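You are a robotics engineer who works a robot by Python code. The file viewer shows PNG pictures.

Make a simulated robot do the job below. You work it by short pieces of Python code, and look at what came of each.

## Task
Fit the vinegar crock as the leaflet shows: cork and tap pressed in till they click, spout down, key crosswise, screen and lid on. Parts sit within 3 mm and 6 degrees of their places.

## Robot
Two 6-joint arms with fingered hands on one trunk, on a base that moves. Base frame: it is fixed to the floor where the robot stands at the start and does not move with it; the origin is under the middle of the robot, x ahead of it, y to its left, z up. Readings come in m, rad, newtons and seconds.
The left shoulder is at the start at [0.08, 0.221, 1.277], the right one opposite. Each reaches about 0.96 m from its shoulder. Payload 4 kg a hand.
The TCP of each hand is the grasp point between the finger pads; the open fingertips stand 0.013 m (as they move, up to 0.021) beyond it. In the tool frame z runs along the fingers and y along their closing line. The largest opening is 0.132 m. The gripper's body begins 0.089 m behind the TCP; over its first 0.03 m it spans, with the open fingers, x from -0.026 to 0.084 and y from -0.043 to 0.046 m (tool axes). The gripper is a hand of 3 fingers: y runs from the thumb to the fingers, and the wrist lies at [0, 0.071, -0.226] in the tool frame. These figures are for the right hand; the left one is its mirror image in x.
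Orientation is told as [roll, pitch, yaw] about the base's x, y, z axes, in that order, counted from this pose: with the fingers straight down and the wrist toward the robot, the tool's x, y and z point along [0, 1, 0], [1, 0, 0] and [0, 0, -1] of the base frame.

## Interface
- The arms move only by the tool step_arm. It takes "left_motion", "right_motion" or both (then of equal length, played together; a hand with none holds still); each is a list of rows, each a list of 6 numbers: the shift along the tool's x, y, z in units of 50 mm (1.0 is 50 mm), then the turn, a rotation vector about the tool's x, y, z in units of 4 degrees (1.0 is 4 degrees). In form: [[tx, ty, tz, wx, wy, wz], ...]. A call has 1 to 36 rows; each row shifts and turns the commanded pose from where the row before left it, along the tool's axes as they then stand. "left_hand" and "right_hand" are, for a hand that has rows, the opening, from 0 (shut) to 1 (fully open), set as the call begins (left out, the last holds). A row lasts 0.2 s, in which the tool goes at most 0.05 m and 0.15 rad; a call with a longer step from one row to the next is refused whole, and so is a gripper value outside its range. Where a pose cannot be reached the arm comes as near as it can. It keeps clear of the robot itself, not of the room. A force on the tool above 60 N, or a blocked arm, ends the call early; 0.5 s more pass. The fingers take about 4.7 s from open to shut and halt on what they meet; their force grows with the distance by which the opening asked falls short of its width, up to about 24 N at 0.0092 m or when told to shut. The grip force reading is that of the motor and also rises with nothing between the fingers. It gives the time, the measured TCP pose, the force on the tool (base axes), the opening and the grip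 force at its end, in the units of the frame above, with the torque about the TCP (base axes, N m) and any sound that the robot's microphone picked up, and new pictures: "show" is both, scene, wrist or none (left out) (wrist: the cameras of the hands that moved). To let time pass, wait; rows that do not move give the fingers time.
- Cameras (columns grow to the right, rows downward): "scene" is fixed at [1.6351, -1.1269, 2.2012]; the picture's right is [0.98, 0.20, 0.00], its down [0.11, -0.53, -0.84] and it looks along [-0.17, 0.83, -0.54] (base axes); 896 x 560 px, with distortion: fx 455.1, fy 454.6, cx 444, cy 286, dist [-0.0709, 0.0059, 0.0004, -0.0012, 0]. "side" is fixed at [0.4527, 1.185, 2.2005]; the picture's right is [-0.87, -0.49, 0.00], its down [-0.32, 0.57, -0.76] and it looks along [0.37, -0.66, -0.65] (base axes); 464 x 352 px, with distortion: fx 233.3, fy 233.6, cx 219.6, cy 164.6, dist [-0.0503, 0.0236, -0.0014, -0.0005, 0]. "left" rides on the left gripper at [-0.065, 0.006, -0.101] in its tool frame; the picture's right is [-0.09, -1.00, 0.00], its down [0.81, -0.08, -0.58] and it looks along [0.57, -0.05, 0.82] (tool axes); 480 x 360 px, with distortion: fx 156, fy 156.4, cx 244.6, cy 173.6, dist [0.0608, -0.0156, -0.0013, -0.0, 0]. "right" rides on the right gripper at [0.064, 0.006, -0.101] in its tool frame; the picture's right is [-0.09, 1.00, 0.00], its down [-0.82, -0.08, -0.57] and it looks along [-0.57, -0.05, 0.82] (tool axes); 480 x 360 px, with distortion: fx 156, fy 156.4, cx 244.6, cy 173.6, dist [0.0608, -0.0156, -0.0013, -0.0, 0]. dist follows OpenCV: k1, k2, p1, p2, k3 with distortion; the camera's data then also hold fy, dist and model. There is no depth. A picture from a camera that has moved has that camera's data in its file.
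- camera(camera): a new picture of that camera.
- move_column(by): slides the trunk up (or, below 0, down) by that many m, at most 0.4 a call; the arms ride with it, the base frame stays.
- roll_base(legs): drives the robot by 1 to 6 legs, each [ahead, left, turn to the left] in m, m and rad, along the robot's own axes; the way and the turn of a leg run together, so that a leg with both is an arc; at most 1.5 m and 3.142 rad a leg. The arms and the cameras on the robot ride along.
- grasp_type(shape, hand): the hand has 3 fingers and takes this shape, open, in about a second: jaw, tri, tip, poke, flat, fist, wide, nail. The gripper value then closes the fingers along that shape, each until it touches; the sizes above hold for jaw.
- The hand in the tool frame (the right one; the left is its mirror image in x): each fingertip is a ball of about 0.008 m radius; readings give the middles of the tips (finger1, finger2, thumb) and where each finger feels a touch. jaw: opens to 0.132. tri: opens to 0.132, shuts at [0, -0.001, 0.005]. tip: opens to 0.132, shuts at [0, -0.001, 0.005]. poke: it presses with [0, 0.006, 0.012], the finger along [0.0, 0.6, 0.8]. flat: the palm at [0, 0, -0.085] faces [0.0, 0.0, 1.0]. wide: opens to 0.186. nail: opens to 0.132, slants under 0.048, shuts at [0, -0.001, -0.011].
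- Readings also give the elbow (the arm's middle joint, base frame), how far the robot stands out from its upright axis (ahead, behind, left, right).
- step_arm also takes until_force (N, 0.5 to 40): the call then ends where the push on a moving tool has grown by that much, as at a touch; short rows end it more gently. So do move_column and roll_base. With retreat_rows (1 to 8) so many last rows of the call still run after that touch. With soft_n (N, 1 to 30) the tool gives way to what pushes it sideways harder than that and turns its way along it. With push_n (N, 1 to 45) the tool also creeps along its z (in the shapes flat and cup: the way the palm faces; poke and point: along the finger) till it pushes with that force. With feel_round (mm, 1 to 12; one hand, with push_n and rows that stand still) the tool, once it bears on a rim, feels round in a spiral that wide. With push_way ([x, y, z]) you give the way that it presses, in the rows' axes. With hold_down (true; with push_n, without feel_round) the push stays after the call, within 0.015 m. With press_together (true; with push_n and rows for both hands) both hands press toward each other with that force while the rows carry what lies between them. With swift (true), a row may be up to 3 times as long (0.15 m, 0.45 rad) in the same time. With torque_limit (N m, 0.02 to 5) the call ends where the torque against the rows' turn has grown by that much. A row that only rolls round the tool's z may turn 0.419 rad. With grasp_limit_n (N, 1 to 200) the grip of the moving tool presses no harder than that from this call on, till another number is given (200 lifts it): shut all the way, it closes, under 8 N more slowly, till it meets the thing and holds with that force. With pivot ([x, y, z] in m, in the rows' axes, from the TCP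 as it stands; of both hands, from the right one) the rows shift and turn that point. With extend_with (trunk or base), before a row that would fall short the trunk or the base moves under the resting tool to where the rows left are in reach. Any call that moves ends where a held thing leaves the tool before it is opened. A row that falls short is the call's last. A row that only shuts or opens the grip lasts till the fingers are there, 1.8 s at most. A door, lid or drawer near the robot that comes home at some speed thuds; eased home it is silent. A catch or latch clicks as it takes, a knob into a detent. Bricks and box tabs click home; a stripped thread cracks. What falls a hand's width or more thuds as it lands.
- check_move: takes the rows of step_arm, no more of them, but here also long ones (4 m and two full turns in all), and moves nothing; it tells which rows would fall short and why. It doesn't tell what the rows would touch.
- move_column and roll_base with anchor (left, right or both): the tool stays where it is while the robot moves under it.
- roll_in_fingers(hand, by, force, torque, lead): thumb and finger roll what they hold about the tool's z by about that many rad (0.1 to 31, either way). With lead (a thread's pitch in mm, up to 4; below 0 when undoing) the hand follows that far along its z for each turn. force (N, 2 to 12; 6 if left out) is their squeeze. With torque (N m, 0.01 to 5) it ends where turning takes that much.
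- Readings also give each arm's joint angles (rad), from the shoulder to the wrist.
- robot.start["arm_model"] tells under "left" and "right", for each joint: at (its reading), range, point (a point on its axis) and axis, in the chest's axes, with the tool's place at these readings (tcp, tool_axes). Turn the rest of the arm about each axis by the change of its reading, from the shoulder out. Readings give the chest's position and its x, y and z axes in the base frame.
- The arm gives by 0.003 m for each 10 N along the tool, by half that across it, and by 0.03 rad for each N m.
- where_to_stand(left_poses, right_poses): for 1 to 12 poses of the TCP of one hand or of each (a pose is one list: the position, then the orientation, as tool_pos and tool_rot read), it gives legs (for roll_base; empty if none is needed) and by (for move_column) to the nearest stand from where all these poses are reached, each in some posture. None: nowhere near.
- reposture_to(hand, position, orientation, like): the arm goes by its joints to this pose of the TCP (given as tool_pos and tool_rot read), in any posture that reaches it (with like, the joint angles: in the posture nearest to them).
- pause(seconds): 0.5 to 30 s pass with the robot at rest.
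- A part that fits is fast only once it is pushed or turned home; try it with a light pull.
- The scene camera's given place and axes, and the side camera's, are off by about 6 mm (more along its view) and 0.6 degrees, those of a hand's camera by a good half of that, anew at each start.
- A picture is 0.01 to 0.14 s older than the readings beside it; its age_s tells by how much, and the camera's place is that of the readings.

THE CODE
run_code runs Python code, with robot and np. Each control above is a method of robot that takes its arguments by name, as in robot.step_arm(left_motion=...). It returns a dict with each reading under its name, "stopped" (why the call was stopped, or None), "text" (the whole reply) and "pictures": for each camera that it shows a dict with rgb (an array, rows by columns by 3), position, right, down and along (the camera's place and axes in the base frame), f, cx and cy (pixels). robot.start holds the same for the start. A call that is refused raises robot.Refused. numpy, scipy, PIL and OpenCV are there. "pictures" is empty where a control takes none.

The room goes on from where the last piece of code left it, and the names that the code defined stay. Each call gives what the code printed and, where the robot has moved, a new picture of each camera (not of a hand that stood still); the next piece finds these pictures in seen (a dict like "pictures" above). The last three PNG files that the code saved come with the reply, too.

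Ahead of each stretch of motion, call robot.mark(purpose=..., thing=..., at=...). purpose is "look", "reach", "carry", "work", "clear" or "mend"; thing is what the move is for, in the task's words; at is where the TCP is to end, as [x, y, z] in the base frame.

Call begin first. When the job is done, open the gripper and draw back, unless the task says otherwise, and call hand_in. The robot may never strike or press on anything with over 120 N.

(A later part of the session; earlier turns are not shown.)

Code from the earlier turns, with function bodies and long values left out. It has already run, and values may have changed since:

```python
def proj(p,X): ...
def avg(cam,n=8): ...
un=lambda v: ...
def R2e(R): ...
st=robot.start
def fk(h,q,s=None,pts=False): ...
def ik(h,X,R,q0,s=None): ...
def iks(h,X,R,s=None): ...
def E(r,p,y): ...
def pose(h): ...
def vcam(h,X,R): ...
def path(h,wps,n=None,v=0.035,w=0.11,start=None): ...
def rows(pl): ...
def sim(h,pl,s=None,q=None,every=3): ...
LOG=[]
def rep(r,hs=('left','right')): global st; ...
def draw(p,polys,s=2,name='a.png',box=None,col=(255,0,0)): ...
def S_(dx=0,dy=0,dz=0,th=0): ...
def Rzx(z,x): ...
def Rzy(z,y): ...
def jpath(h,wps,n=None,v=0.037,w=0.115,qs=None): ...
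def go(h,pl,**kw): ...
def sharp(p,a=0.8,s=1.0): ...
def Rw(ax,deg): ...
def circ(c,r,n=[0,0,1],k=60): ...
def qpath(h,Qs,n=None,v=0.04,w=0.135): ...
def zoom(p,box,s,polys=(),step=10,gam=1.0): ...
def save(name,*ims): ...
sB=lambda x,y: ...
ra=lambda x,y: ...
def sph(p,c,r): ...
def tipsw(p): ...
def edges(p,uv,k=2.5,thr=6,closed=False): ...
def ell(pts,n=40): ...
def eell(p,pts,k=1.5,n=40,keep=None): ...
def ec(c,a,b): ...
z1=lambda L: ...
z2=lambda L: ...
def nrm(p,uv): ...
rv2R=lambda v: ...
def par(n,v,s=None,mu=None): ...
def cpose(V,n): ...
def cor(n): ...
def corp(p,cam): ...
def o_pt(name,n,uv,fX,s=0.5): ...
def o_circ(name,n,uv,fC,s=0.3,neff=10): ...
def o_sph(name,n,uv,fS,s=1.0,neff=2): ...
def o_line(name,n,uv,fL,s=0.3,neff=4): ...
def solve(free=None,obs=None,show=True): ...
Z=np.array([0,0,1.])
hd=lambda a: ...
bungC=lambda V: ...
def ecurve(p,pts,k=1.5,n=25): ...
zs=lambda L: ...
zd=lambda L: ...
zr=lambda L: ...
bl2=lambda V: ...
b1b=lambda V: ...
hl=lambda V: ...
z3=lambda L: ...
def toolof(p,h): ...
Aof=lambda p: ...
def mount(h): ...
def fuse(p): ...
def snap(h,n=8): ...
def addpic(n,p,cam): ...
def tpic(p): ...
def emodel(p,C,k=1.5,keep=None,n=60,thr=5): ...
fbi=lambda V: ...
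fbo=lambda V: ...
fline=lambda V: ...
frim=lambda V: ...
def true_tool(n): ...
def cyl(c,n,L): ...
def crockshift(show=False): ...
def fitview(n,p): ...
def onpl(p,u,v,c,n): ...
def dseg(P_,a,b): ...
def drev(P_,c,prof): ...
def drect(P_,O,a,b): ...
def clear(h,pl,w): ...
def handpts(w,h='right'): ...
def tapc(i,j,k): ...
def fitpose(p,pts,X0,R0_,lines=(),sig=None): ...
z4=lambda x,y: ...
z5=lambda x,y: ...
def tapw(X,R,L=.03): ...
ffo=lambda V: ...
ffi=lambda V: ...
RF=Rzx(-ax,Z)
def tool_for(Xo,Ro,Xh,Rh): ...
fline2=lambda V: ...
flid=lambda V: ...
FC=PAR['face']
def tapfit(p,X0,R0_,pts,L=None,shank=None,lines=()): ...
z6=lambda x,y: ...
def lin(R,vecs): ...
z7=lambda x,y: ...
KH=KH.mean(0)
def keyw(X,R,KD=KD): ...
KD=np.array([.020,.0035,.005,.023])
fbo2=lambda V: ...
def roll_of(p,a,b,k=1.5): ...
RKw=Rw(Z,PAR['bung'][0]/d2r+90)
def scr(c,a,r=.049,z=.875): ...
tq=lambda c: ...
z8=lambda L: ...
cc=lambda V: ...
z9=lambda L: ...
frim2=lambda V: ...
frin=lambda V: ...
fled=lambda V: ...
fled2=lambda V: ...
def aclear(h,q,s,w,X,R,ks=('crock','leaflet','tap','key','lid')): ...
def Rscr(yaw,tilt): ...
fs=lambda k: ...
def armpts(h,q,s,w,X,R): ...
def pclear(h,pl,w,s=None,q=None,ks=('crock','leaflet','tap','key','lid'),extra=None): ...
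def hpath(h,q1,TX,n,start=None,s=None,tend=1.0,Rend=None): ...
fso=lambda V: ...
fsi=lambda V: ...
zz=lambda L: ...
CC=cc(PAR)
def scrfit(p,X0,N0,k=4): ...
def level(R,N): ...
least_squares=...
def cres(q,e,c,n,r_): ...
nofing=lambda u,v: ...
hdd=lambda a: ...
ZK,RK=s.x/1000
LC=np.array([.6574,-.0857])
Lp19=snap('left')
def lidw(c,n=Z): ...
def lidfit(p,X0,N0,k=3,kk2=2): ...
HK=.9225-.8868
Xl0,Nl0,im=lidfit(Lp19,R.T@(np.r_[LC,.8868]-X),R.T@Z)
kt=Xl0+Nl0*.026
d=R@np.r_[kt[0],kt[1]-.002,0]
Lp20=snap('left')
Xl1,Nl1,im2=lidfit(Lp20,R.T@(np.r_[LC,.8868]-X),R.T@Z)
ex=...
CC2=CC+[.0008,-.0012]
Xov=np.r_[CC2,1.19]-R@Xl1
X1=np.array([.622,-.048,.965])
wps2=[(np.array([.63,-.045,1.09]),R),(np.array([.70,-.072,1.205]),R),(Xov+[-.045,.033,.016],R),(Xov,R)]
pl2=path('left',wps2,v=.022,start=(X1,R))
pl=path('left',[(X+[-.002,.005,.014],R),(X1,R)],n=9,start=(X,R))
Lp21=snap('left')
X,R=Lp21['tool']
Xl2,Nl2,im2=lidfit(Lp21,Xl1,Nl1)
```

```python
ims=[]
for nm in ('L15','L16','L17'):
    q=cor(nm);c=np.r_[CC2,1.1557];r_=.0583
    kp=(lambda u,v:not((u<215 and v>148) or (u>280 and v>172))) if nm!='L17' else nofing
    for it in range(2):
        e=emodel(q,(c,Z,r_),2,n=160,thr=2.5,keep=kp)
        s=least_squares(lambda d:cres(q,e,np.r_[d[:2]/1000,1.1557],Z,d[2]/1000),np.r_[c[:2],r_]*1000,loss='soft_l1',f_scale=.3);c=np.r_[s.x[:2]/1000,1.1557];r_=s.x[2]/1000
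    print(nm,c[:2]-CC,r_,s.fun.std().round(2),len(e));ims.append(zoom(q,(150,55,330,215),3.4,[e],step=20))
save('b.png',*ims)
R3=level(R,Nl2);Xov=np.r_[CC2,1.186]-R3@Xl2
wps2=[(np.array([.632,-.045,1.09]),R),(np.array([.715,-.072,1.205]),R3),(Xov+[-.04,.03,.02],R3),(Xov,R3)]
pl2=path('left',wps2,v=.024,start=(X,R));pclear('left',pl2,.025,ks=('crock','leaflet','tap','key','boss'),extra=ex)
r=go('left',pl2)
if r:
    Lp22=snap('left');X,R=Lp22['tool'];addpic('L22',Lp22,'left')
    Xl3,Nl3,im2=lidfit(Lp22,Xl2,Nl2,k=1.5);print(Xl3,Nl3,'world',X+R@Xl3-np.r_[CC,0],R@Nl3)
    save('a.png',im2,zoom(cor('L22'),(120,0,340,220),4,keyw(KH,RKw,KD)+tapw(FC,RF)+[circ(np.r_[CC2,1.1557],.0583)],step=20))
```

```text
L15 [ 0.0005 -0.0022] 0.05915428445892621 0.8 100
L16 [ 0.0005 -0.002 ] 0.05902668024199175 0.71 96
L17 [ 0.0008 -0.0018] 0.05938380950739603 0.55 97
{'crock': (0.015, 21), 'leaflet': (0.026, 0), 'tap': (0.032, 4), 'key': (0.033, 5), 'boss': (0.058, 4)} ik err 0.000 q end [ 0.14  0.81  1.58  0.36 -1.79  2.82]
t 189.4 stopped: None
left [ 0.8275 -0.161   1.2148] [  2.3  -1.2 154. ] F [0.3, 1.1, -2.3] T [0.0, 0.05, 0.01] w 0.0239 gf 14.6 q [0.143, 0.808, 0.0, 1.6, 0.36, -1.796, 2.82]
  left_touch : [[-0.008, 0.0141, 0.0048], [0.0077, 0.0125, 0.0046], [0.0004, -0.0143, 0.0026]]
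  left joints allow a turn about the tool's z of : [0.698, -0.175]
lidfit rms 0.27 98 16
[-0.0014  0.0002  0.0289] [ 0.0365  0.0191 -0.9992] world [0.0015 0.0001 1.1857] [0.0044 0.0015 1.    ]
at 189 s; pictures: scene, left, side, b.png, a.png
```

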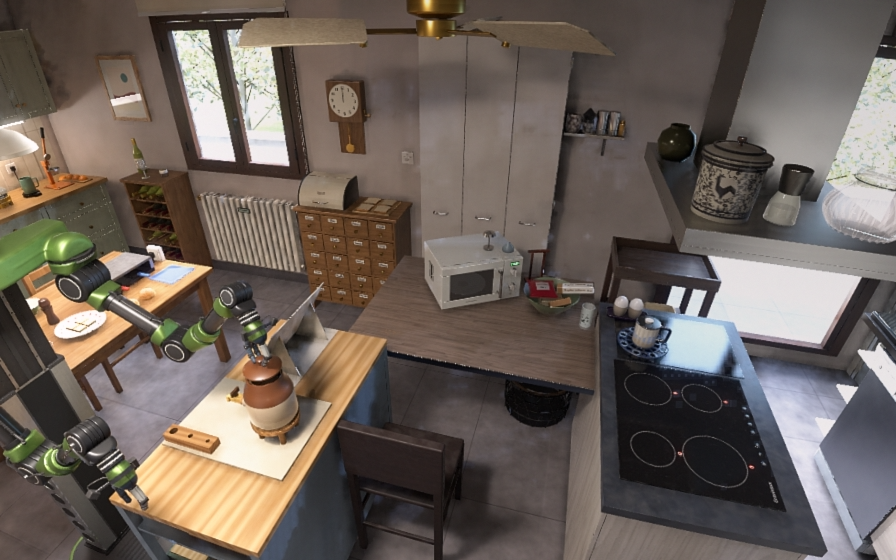

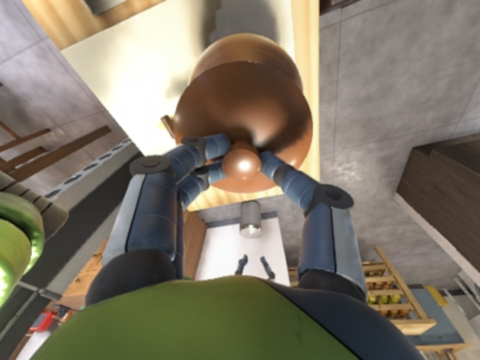

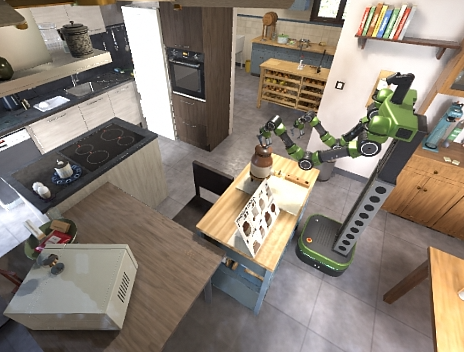

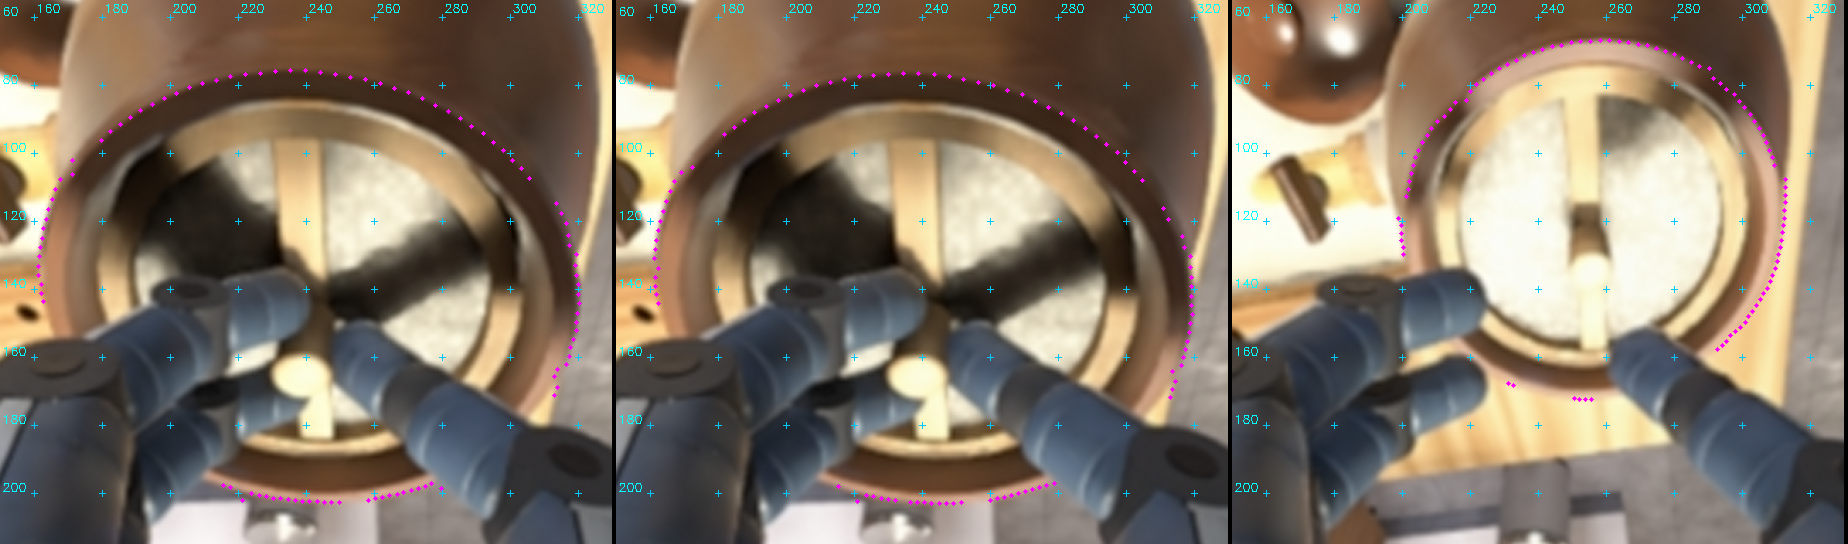

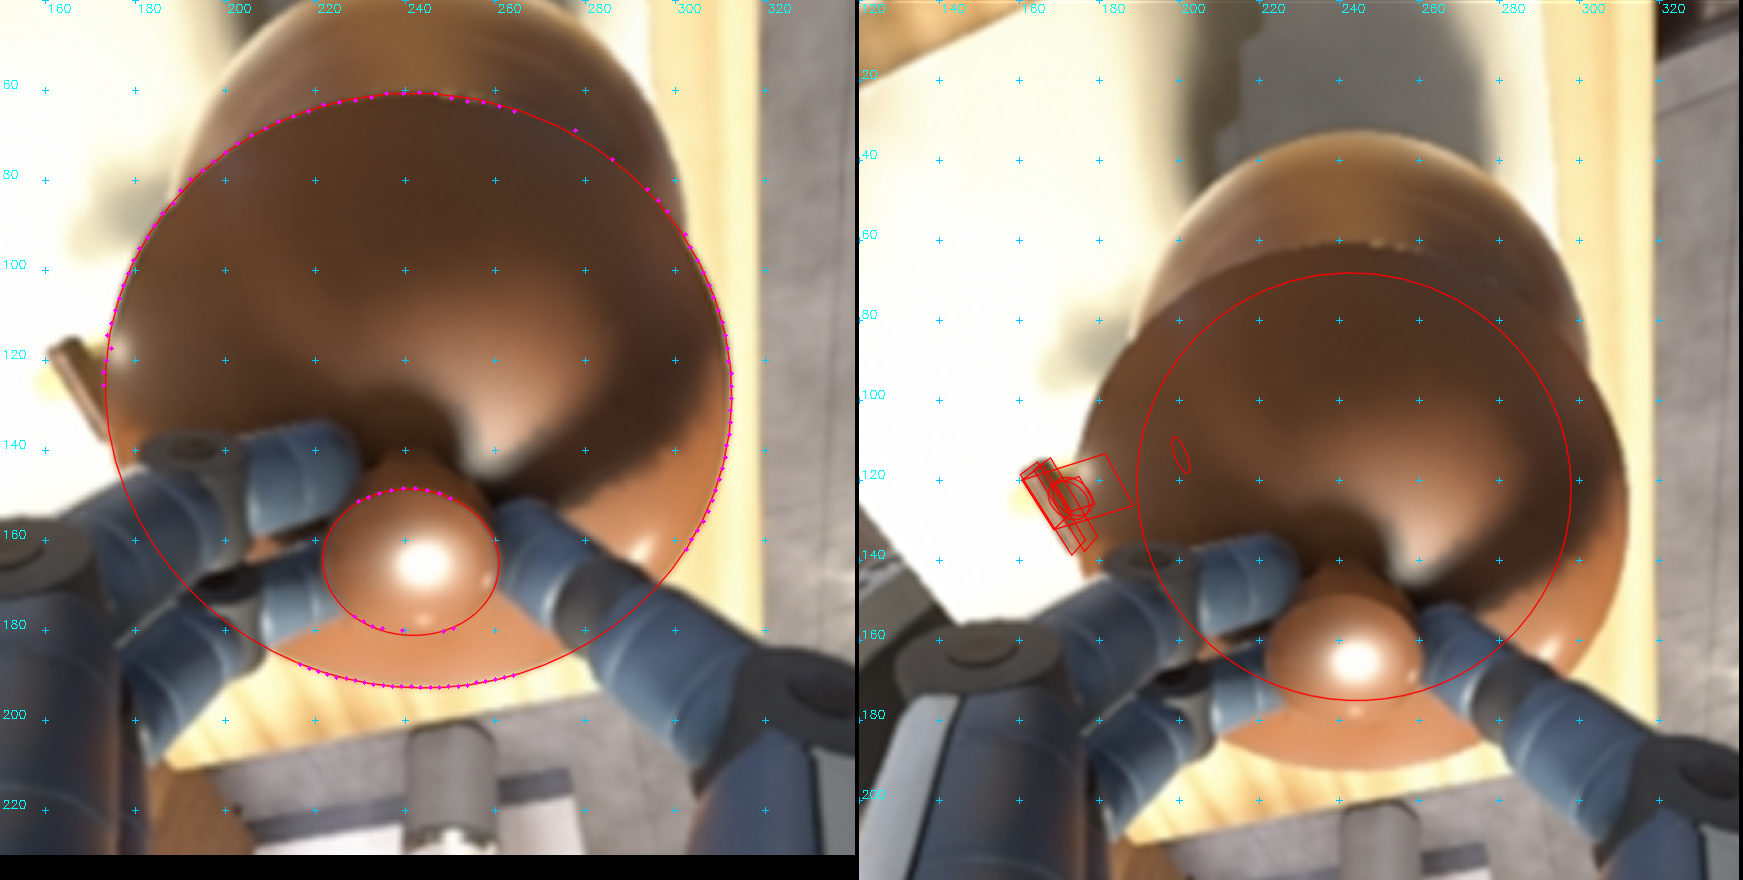

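```python
CC3=CC+[.0006,-.0018]
d=np.array([-.0005,-.0011,-.012])
r=rep(robot.step_arm(left_motion=lin(R,[d*f for f in (.2,.3,.3,.2)]),until_force=4),('left',))
Lp23=snap('left');X,R=Lp23['tool'];addpic('L23',Lp23,'left')
Xl4,Nl4,im2=lidfit(Lp23,Xl3,Nl3,k=1.5);print(Xl4,Nl4,'world',X+R@Xl4-np.r_[CC3,0],R@Nl4)
def belly(nm,c0=None,r0=None):
    q=cor(nm);c=np.r_[CC3,1.06] if c0 is None else c0;r_=r0 or .097
    for k in ((8,3,2) if r0 is None else (3,2)):
        e=emodel(q,(c,Z,r_),k,n=160,thr=8,keep=lambda u,v:v<75)
        s=least_squares(lambda d:cres(q,e,np.r_[d[:2]/1000,c[2]],Z,d[2]/1000),np.r_[c[:2],r_]*1000,loss='soft_l1',f_scale=.3);c=np.r_[s.x[:2]/1000,c[2]];r_=s.x[2]/1000
    print(nm,c[:2]-CC3,round(r_,4),s.fun.std().round(2),len(e),q['position']);return zoom(q,(150,0,340,130),3,[e],step=20)
save('a.png',*[belly(n) for n in ('L14','L17','L22','L23')][1:])
```

```text
t 190.6 stopped: None
left [ 0.8273 -0.1638  1.204 ] [  2.3  -1.2 154. ] F [-1.1, 0.0, -1.9] T [0.05, -0.03, -0.01] w 0.0239 gf 14.2 q [0.14, 0.789, 0.0, 1.599, 0.356, -1.777, 2.815]
  left_touch : [[-0.0072, 0.0134, 0.0051], [0.0076, 0.0127, 0.0049], [0.0002, -0.0139, 0.0033]]
  left joints allow a turn about the tool's z of : [0.698, -0.175]
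lidfit rms 0.26 98 15
[-0.0014  0.0002  0.0288] [ 0.0374  0.0191 -0.9991] world [ 0.001  -0.0007  1.1756] [0.0037 0.0006 1.    ]
L14 [0.0055 0.0013] 0.0934 0.94 21 [ 0.8521 -0.0834  1.279 ]
L17 [0.0049 0.0209] 0.0793 1.09 22 [ 0.838  -0.0806  1.3143]
L22 [0.0076 0.0213] 0.0766 1.02 23 [ 0.8553 -0.0987  1.3203]
L23 [-0.0061 -0.0107] 0.1082 1.24 13 [ 0.8553 -0.1013  1.3101]
at 191 s; pictures: scene, left, side, a.png
```

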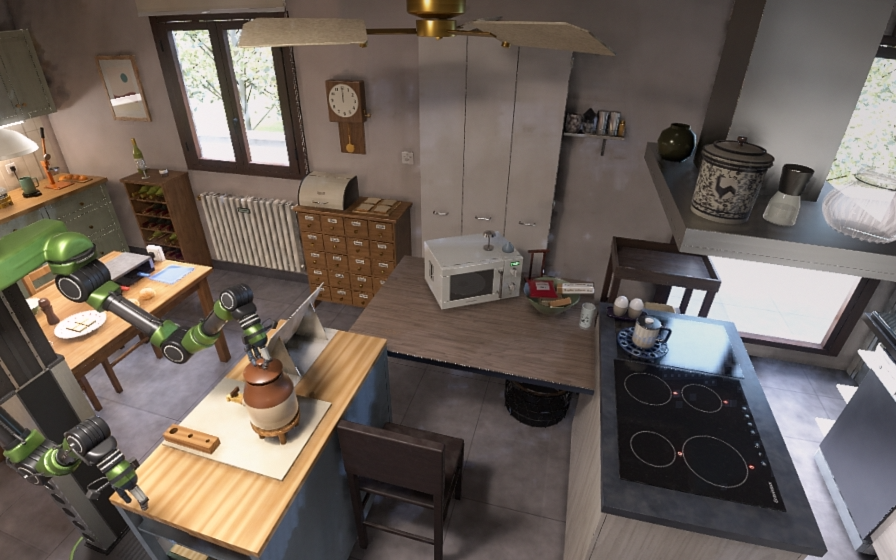

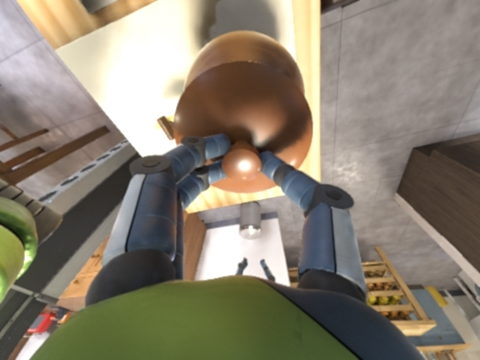

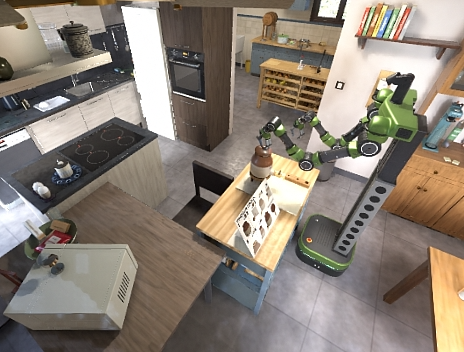

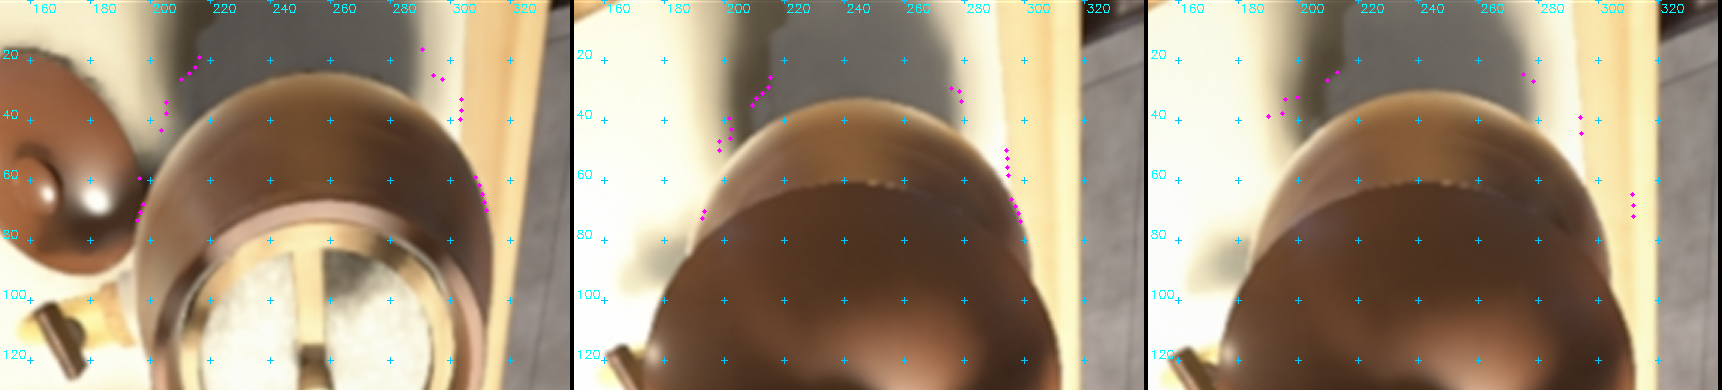

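```python
def belly(nm,z=1.075):
    q=cor(nm);c=np.r_[CC3,z];best=None
    for r0 in np.arange(.074,.092,.002):
        e=emodel(q,(c,Z,r0),2.5,n=160,thr=10,keep=lambda u,v:v<70)
        if best is None or len(e)>best[0]: best=(len(e),r0)
    r_=best[1]
    for k in (3,2,2):
        e=emodel(q,(c,Z,r_),k,n=200,thr=8,keep=lambda u,v:v<78)
        s=least_squares(lambda d:cres(q,e,np.r_[d[:2]/1000,c[2]],Z,d[2]/1000),np.r_[c[:2],r_]*1000,loss='soft_l1',f_scale=.3);c=np.r_[s.x[:2]/1000,c[2]];r_=s.x[2]/1000
    print(nm,c[:2]-CC3,round(r_,4),s.fun.std().round(2),len(e),q['position']);return zoom(q,(150,0,340,130),3,[e],step=20)
save('a.png',*[belly(n) for n in ('L13','L14','L17','L22','L23')][2:])
```

```text
L13 [-0.0007  0.0001] 0.0845 0.46 81 [ 0.8567 -0.0815  1.2911]
L14 [-0.0002 -0.0007] 0.0854 0.3 75 [ 0.8521 -0.0834  1.279 ]
L17 [ 0.0001 -0.0004] 0.0853 0.28 72 [ 0.838  -0.0806  1.3143]
L22 [0.0014 0.0041] 0.0814 0.54 67 [ 0.8553 -0.0987  1.3203]
L23 [0.0008 0.0029] 0.0818 0.53 67 [ 0.8553 -0.1013  1.3101]
at 191 s; pictures: a.png
```

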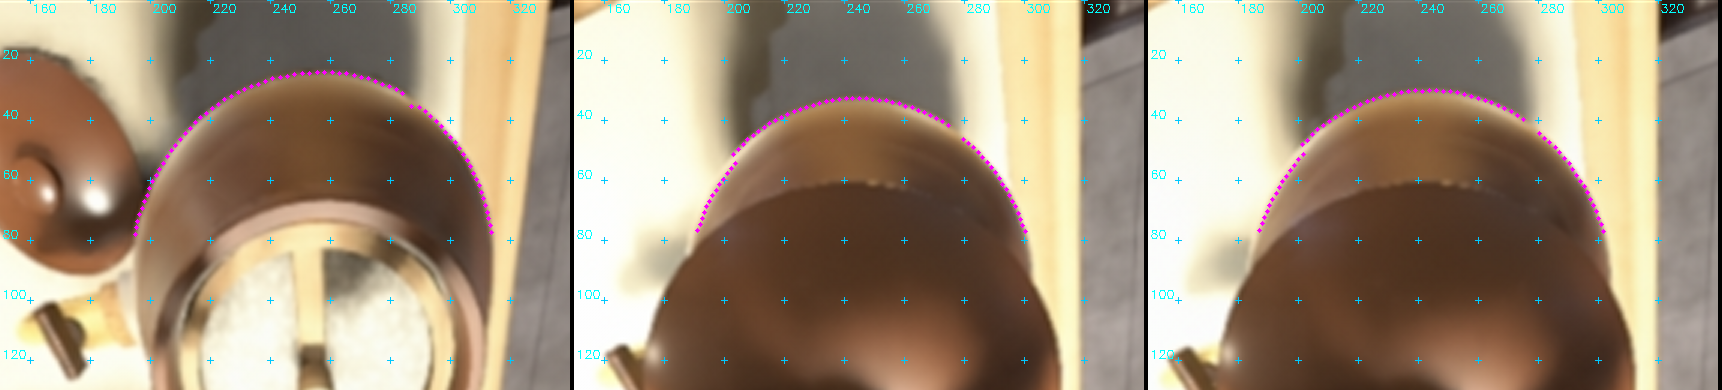

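```python
dz=[2,3,3,2.5,2,2,1.5,1,1,1,1,1,1,1]
V=[[-.00035 if i<2 else 0,.0002 if i<2 else 0,-d/1000] for i,d in enumerate(dz)]
r=rep(robot.step_arm(left_motion=lin(R,V),until_force=4.5),('left',))
Lp24=snap('left');X,R=Lp24['tool'];addpic('L24',Lp24,'left')
Xl5,Nl5,im2=lidfit(Lp24,Xl4,Nl4,k=2);print(Xl5,Nl5,'world',X+R@Xl5-np.r_[CC3,0],R@Nl5)
Sp=avg('scene');Dp=avg('side');Rp=avg('right')
save('a.png',im2,zoom(corp(Sp,'scene'),(220,340,320,445),8,[],step=20))
```

```text
t 192.5 stopped: stopped in row 7 (left hand): the force on the tool changed by as much as was asked; the commanded pose now lies on the row's line, as far along as the tool got
left [ 0.8265 -0.164   1.194 ] [  2.4  -1.1 154.1] F [-1.0, 1.6, 1.1] T [-0.06, -0.07, 0.05] w 0.0237 gf 13.5 q [0.141, 0.768, 0.0, 1.604, 0.358, -1.759, 2.81]
  left_touch : [[-0.0078, 0.0137, 0.0046], [0.0084, 0.0135, 0.0048], [-0.0006, -0.0132, 0.0029]]
  left joints allow a turn about the tool's z of : [0.873, -0.175]
  stopped in row 7 (left hand) : the force on the tool changed by as much as was asked; the commanded pose now lies on the row's line, as far along as the tool got
lidfit rms 0.19 98 17
[-0.0005 -0.0004  0.0286] [-0.0035  0.0485 -0.9988] world [ 0.0008 -0.0015  1.1653] [-0.0075  0.0531  0.9986]
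at 192 s; pictures: scene, left, side, a.png
```

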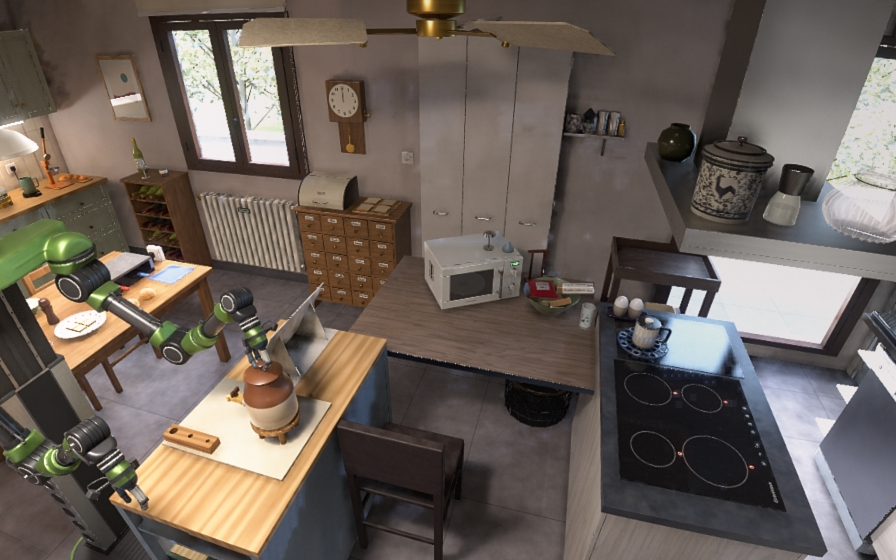

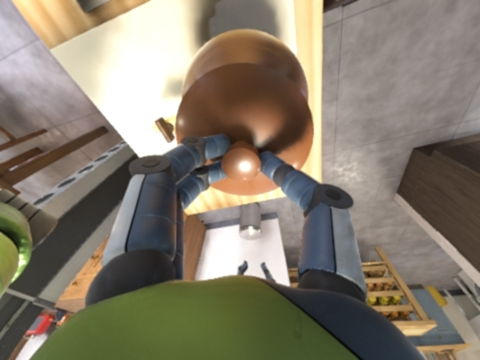

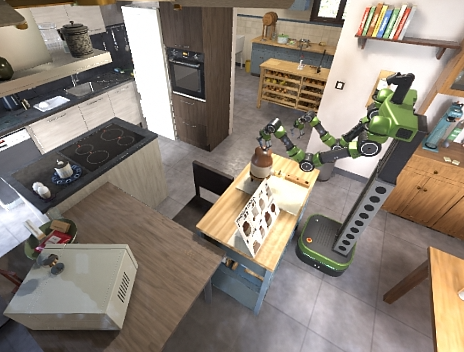

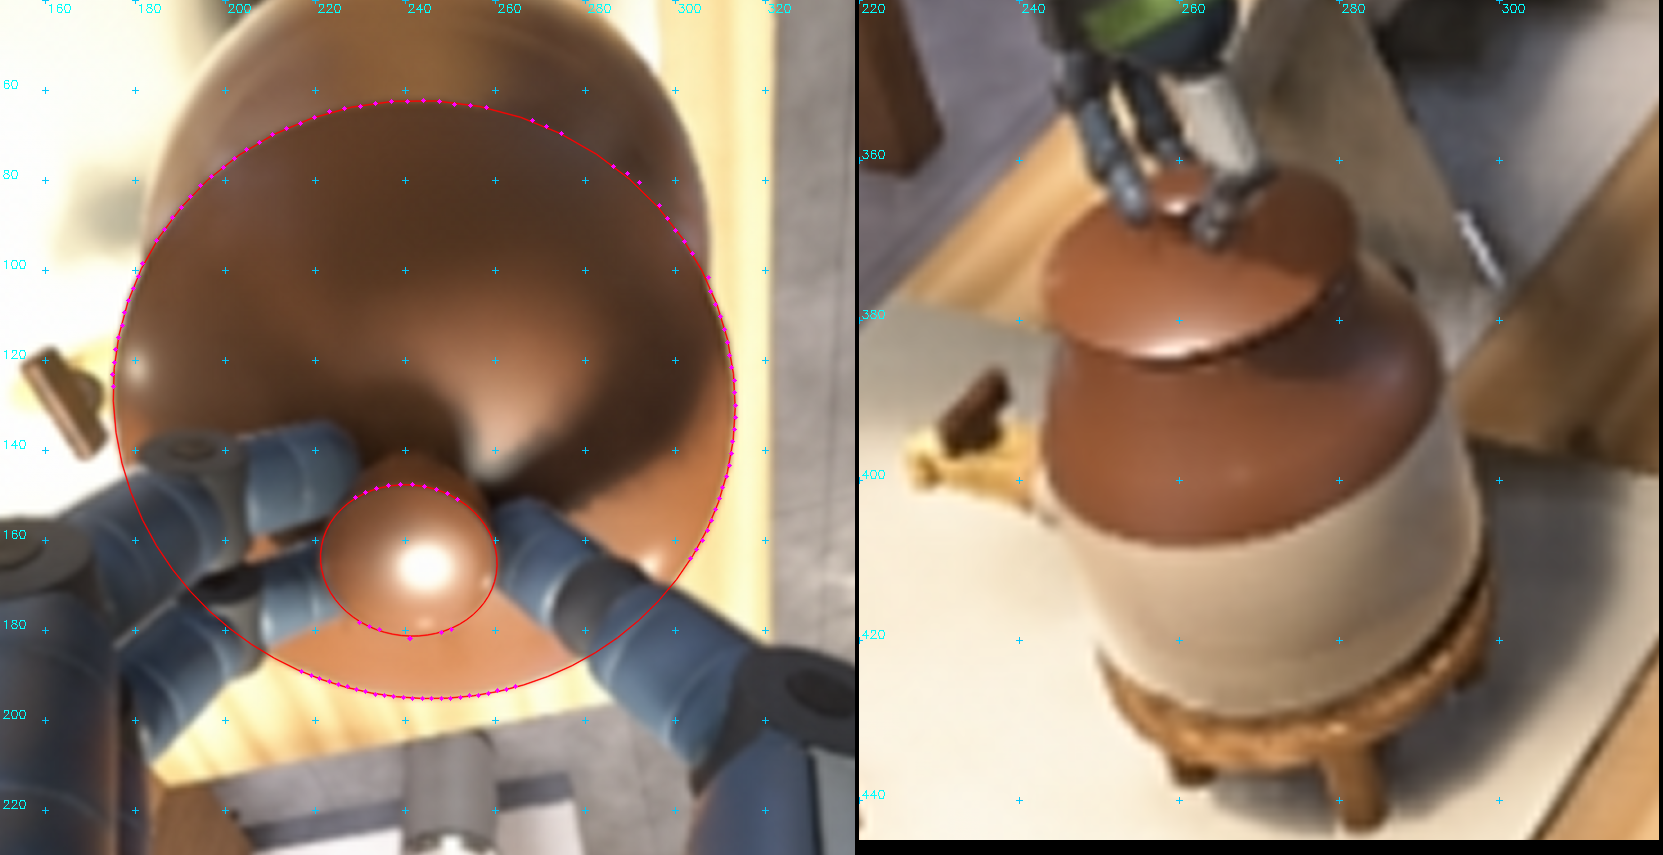

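```python
V=[[-.0003,.0008,.0002],[-.0003,.0008,0],[-.0002,.0007,0],[0,0,0],[0,0,0],[0,0,0]]
r=rep(robot.step_arm(left_motion=lin(R,V)),('left',))
Lp25=snap('left');X,R=Lp25['tool'];addpic('L25',Lp25,'left')
Xl6,Nl6,im2=lidfit(Lp25,Xl5,Nl5,k=2);print(Xl6,Nl6,'world',X+R@Xl6-np.r_[CC3,0],R@Nl6)
```

```text
t 193.7 stopped: None
left [ 0.8251 -0.1609  1.1928] [  2.5  -1.3 154. ] F [1.0, -0.6, -2.6] T [-0.03, 0.01, 0.01] w 0.0236 gf 14.5 q [0.145, 0.764, 0.0, 1.609, 0.36, -1.765, 2.806]
  left_mean force : [0.69, 0.01, -1.96]
  left_touch : [[-0.0086, 0.0141, 0.0043], [0.009, 0.0123, 0.0046], [0.0007, -0.0134, 0.0039]]
  right_mean force : [-0.18, -0.1, 0.06]
  left joints allow a turn about the tool's z of : [0.698, -0.175]
lidfit rms 0.24 96 19
[-0.0012 -0.      0.0292] [ 0.0311 -0.0051 -0.9995] world [-0.001   0.0013  1.1645] [ 0.0298 -0.0015  0.9996]
at 194 s; pictures: scene, side
```

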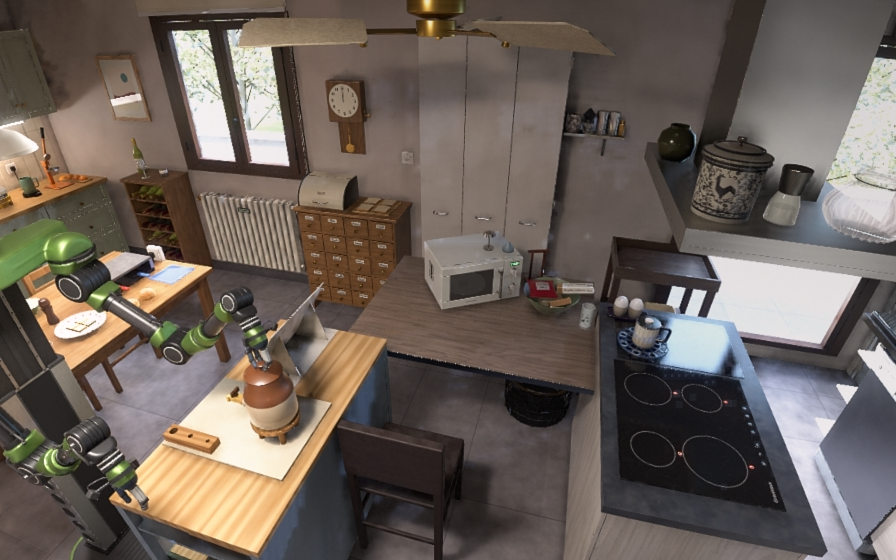

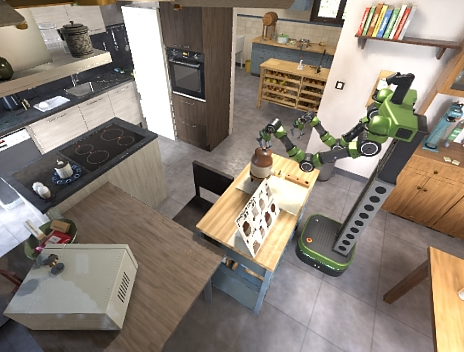

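```python
V=[[.0005,0,-.0003],[.0002,0,-.001]]+[[0,0,-.001]]*10
r=rep(robot.step_arm(left_motion=lin(R,V),until_force=5.5),('left',))
Lp26=snap('left');X,R=Lp26['tool'];addpic('L26',Lp26,'left')
Xl7,Nl7,im2=lidfit(Lp26,Xl6,Nl6,k=2);print(Xl7,Nl7,'world',X+R@Xl7-np.r_[CC3,0],R@Nl7)
```

```text
t 196.3 stopped: stopped in row 10 (left hand): the force on the tool changed by as much as was asked; the commanded pose now lies on the row's line, as far along as the tool got
left [ 0.827  -0.1606  1.1898] [  2.3  -1.1 154. ] F [-1.1, 0.8, 1.0] T [0.01, -0.05, 0.0] w 0.0228 gf 14.4 q [0.145, 0.759, 0.0, 1.6, 0.358, -1.752, 2.801]
  left_touch : [[-0.0075, 0.0136, 0.0049], [0.008, 0.0136, 0.0048], [0.0006, -0.0139, 0.0044]]
  left joints allow a turn about the tool's z of : [0.873, -0.175]
  stopped in row 10 (left hand) : the force on the tool changed by as much as was asked; the commanded pose now lies on the row's line, as far along as the tool got
lidfit rms 0.26 93 17
[-0.0014 -0.0001  0.029 ] [ 0.0404  0.0197 -0.999 ] world [0.0006 0.0024 1.1601] [ 0.0001 -0.001   1.    ]
at 196 s; pictures: scene, left, side
```

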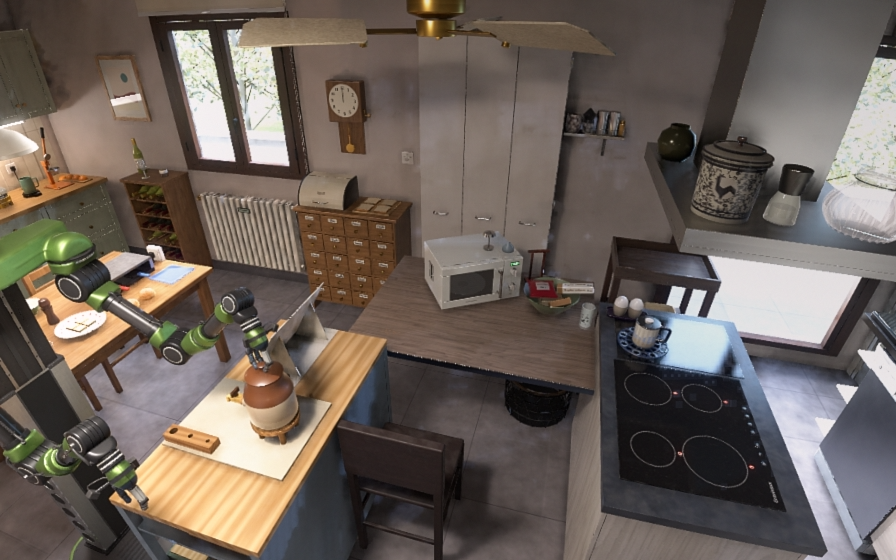

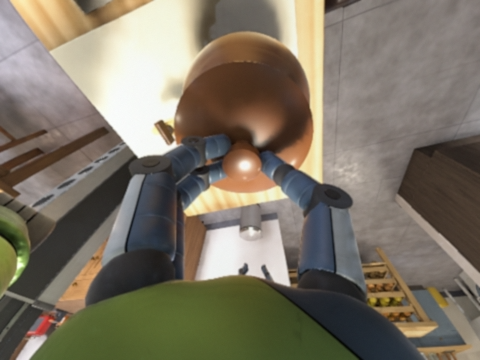

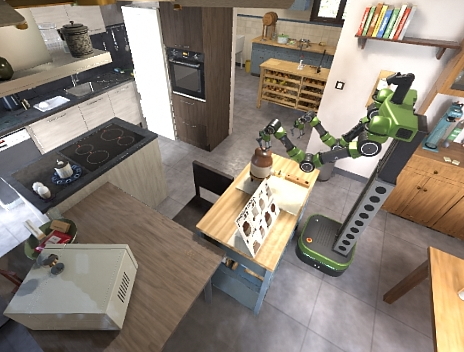

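```python
robot.mark(purpose='work',thing='lid',at=list(X))
V=[[0,-.0002,-.001]]*3+[[0,0,0]]*3
r=rep(robot.step_arm(left_motion=lin(R,V)),('left',))
Lp27=snap('left');X,R=Lp27['tool'];addpic('L27',Lp27,'left')
Xl8,Nl8,im2=lidfit(Lp27,Xl7,Nl7,k=2);print(Xl8,Nl8,'world',X+R@Xl8-np.r_[CC3,0],R@Nl8)
```

```text
t 197.5 stopped: None
left [ 0.827  -0.1609  1.1894] [  2.2  -1.  154.1] F [0.3, 3.0, 6.0] T [0.01, -0.04, 0.02] w 0.0228 gf 14.0 q [0.143, 0.757, 0.0, 1.602, 0.356, -1.747, 2.801]
  left_mean force : [-0.3, 1.63, 5.16]
  left_touch : [[-0.0078, 0.0137, 0.005], [0.0085, 0.0125, 0.0043], [-0.0003, -0.0148, 0.0037]]
  right_mean force : [-0.04, -0.06, -0.28]
  left joints allow a turn about the tool's z of : [0.873, -0.175]
lidfit rms 0.26 96 18
[-0.0015 -0.      0.0285] [ 0.0381  0.0177 -0.9991] world [0.0004 0.0016 1.1606] [ 0.0008 -0.0002  1.    ]
at 198 s; pictures: scene, side
```

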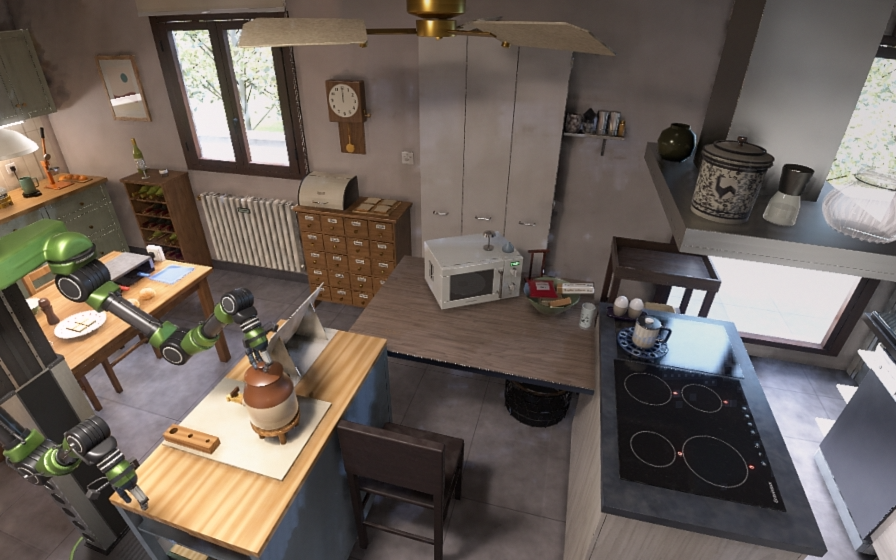

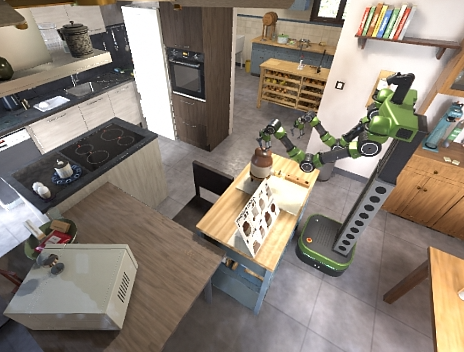

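```python
Rb=Rw([0,1,0],-18)@Rscr(154,0);Xb=np.array([.69,-.06,1.265])
wps=[(X+[-.002,.001,.04],R),(np.array([.78,-.13,1.258]),Rw([0,1,0],-6)@R),(Xb,Rb)]
pl=path('left',wps,v=.025,start=(X,R));pclear('left',pl,.06,ks=('crock','leaflet','tap','key'))
print(robot.check_move(left_motion=rows(pl))['text'])
robot.mark(purpose='clear',thing='lid',at=list(Xb))
r=rep(robot.step_arm(left_motion=lin(R,[[0,.0002,.0012]]*2+[[0,0,0]]*5),left_hand=.45),('left',))
if st['left_gripper_width']>.05:
    r=go('left',pl)
    Lp28=snap('left');addpic('L28',Lp28,'left');q=cor('L28')
    Sp=avg('scene');Dp=avg('side');Rp=snap('right');addpic('R_end',Rp,'right')
    M=lidw(np.r_[CC3+[0,.0008],1.1606])+keyw(KH,RKw,KD)+tapw(FC,RF)
    u,v=proj(q,np.array([[.76,-.16,1.1]]))[0].astype(int)
    save('a.png',zoom(q,(u-100,v-80,u+100,v+80),4.5,M,step=20),zoom(q,(u-100,v-80,u+100,v+80),4.5,[],step=20))
    qr=cor('R_end');print(proj(qr,np.array([[.76,-.16,1.1]])))
    save('b.png',zoom(corp(Sp,'scene'),(215,345,315,450),8,M,step=20),zoom(corp(Sp,'scene'),(215,345,315,450),8,[],step=20))
```

```text
{'crock': (0.02, 0), 'leaflet': (0.152, 11), 'tap': (0.175, 0), 'key': (0.175, 0)} ik err 0.000 q end [ 0.45  0.55  2.27  0.63 -1.9   2.76]
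every row is in reach
left fingertips at the last pose, as now bent (base frame): [[0.681, -0.04, 1.254], [0.673, -0.062, 1.251], [0.709, -0.068, 1.263]]
t 199.0 stopped: None
left [ 0.8253 -0.1598  1.1876] [  2.3  -1.2 154. ] F [0.4, 0.2, -0.7] T [-0.04, -0.02, 0.0] w 0.0599 gf 0.0 q [0.147, 0.757, 0.0, 1.6, 0.358, -1.751, 2.8]
  left_mean force : [-0.25, 0.07, 0.33]
  right_mean force : [-0.13, -0.12, -0.06]
  left joints allow a turn about the tool's z of : [0.873, -0.175]
t 201.9 stopped: None
left [ 0.6918 -0.0584  1.2652] [ -7.8  15.5 152.6] F [-0.2, 0.4, -0.6] T [0.01, -0.01, 0.0] w 0.0598 gf 0.0 q [0.449, 0.555, 0.0, 2.272, 0.63, -1.916, 2.758]
  left joints allow a turn about the tool's z of : [0.349, -0.349]
[[287.8622 346.5404]]
at 202 s; pictures: scene, left, side, a.png, b.png
```

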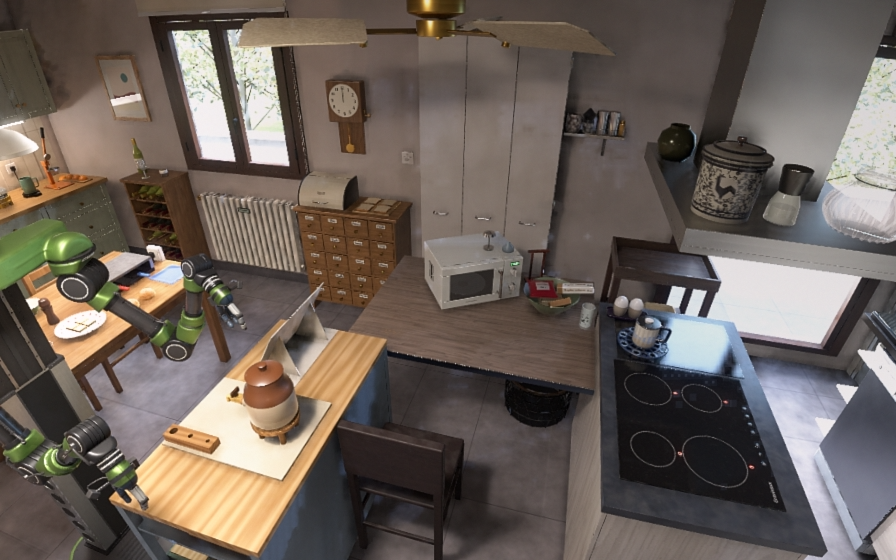

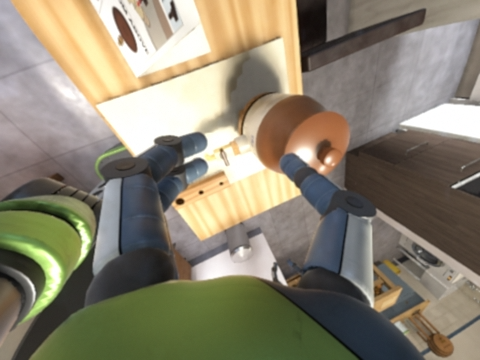

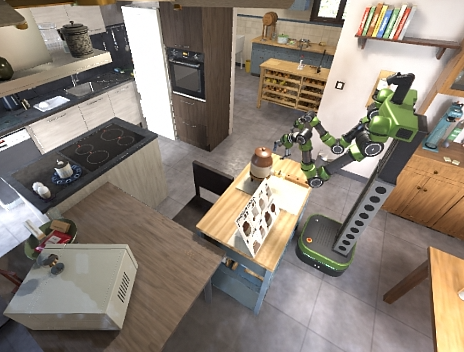

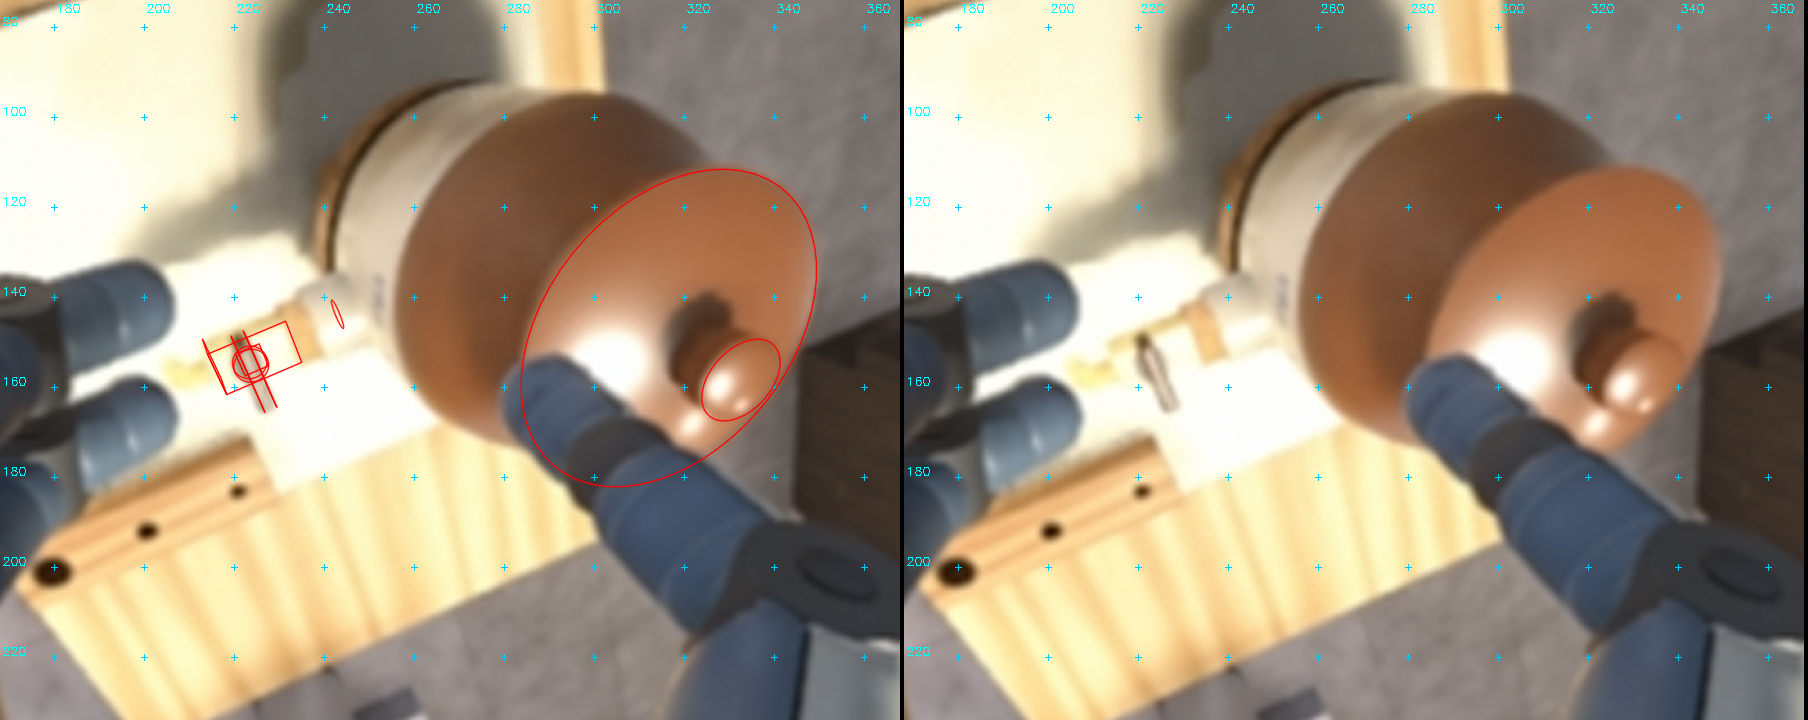

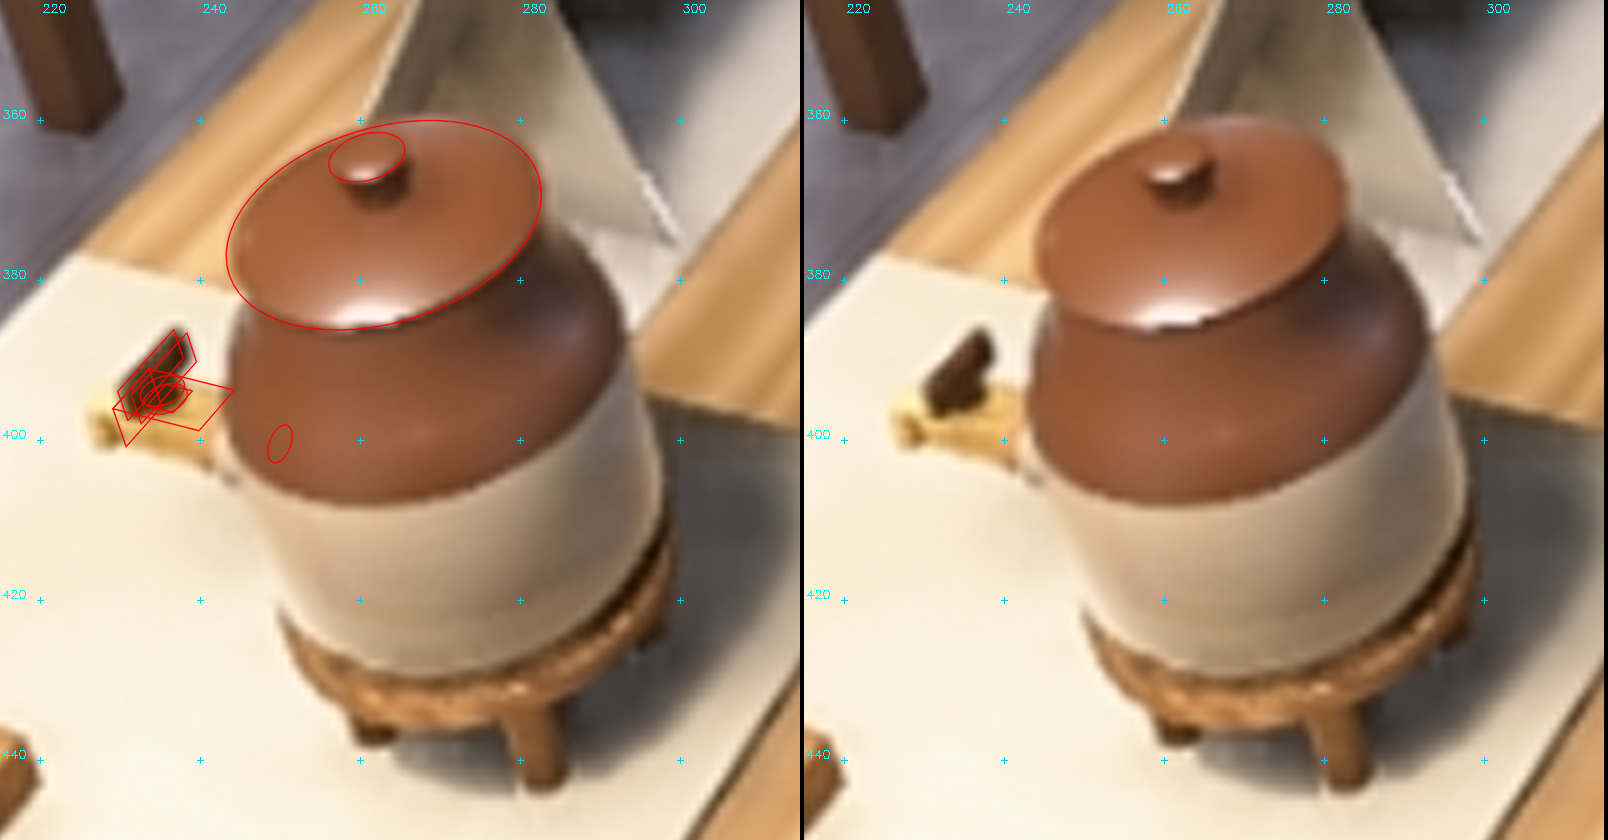

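```python
print([(r_['time_s'],r_['heard']) for r_ in LOG if 'heard' in r_])
print(st['left_gripper_width'],st['right_gripper_width'],KH,RKw.round(3))
ims=[]
for nm in ('L17','L18','L27','L28'):
    q=cor(nm);u,v=proj(q,np.array([KH]))[0].astype(int);w=22 if nm!='L18' else 60
    ims.append(np.vstack([zoom(q,(u-w,v-w,u+w,v+w),440/(2*w),keyw(KH,RKw,KD)[:2]+tapw(FC,RF)[:1],step=20,gam=1.5),zoom(q,(u-w,v-w,u+w,v+w),440/(2*w),[],step=20,gam=1.5)]))
save('a.png',*ims)
```

```text
[(54.2, 'snap'), (75.7, 'snap'), (99.0, 'pop'), (112.0, 'snap')]
0.0598 0.0402 [ 0.6753 -0.1529  1.0131] [[ 0.062 -0.998  0.   ]
 [ 0.998  0.062  0.   ]
 [ 0.     0.     1.   ]]
at 202 s; pictures: a.png
```

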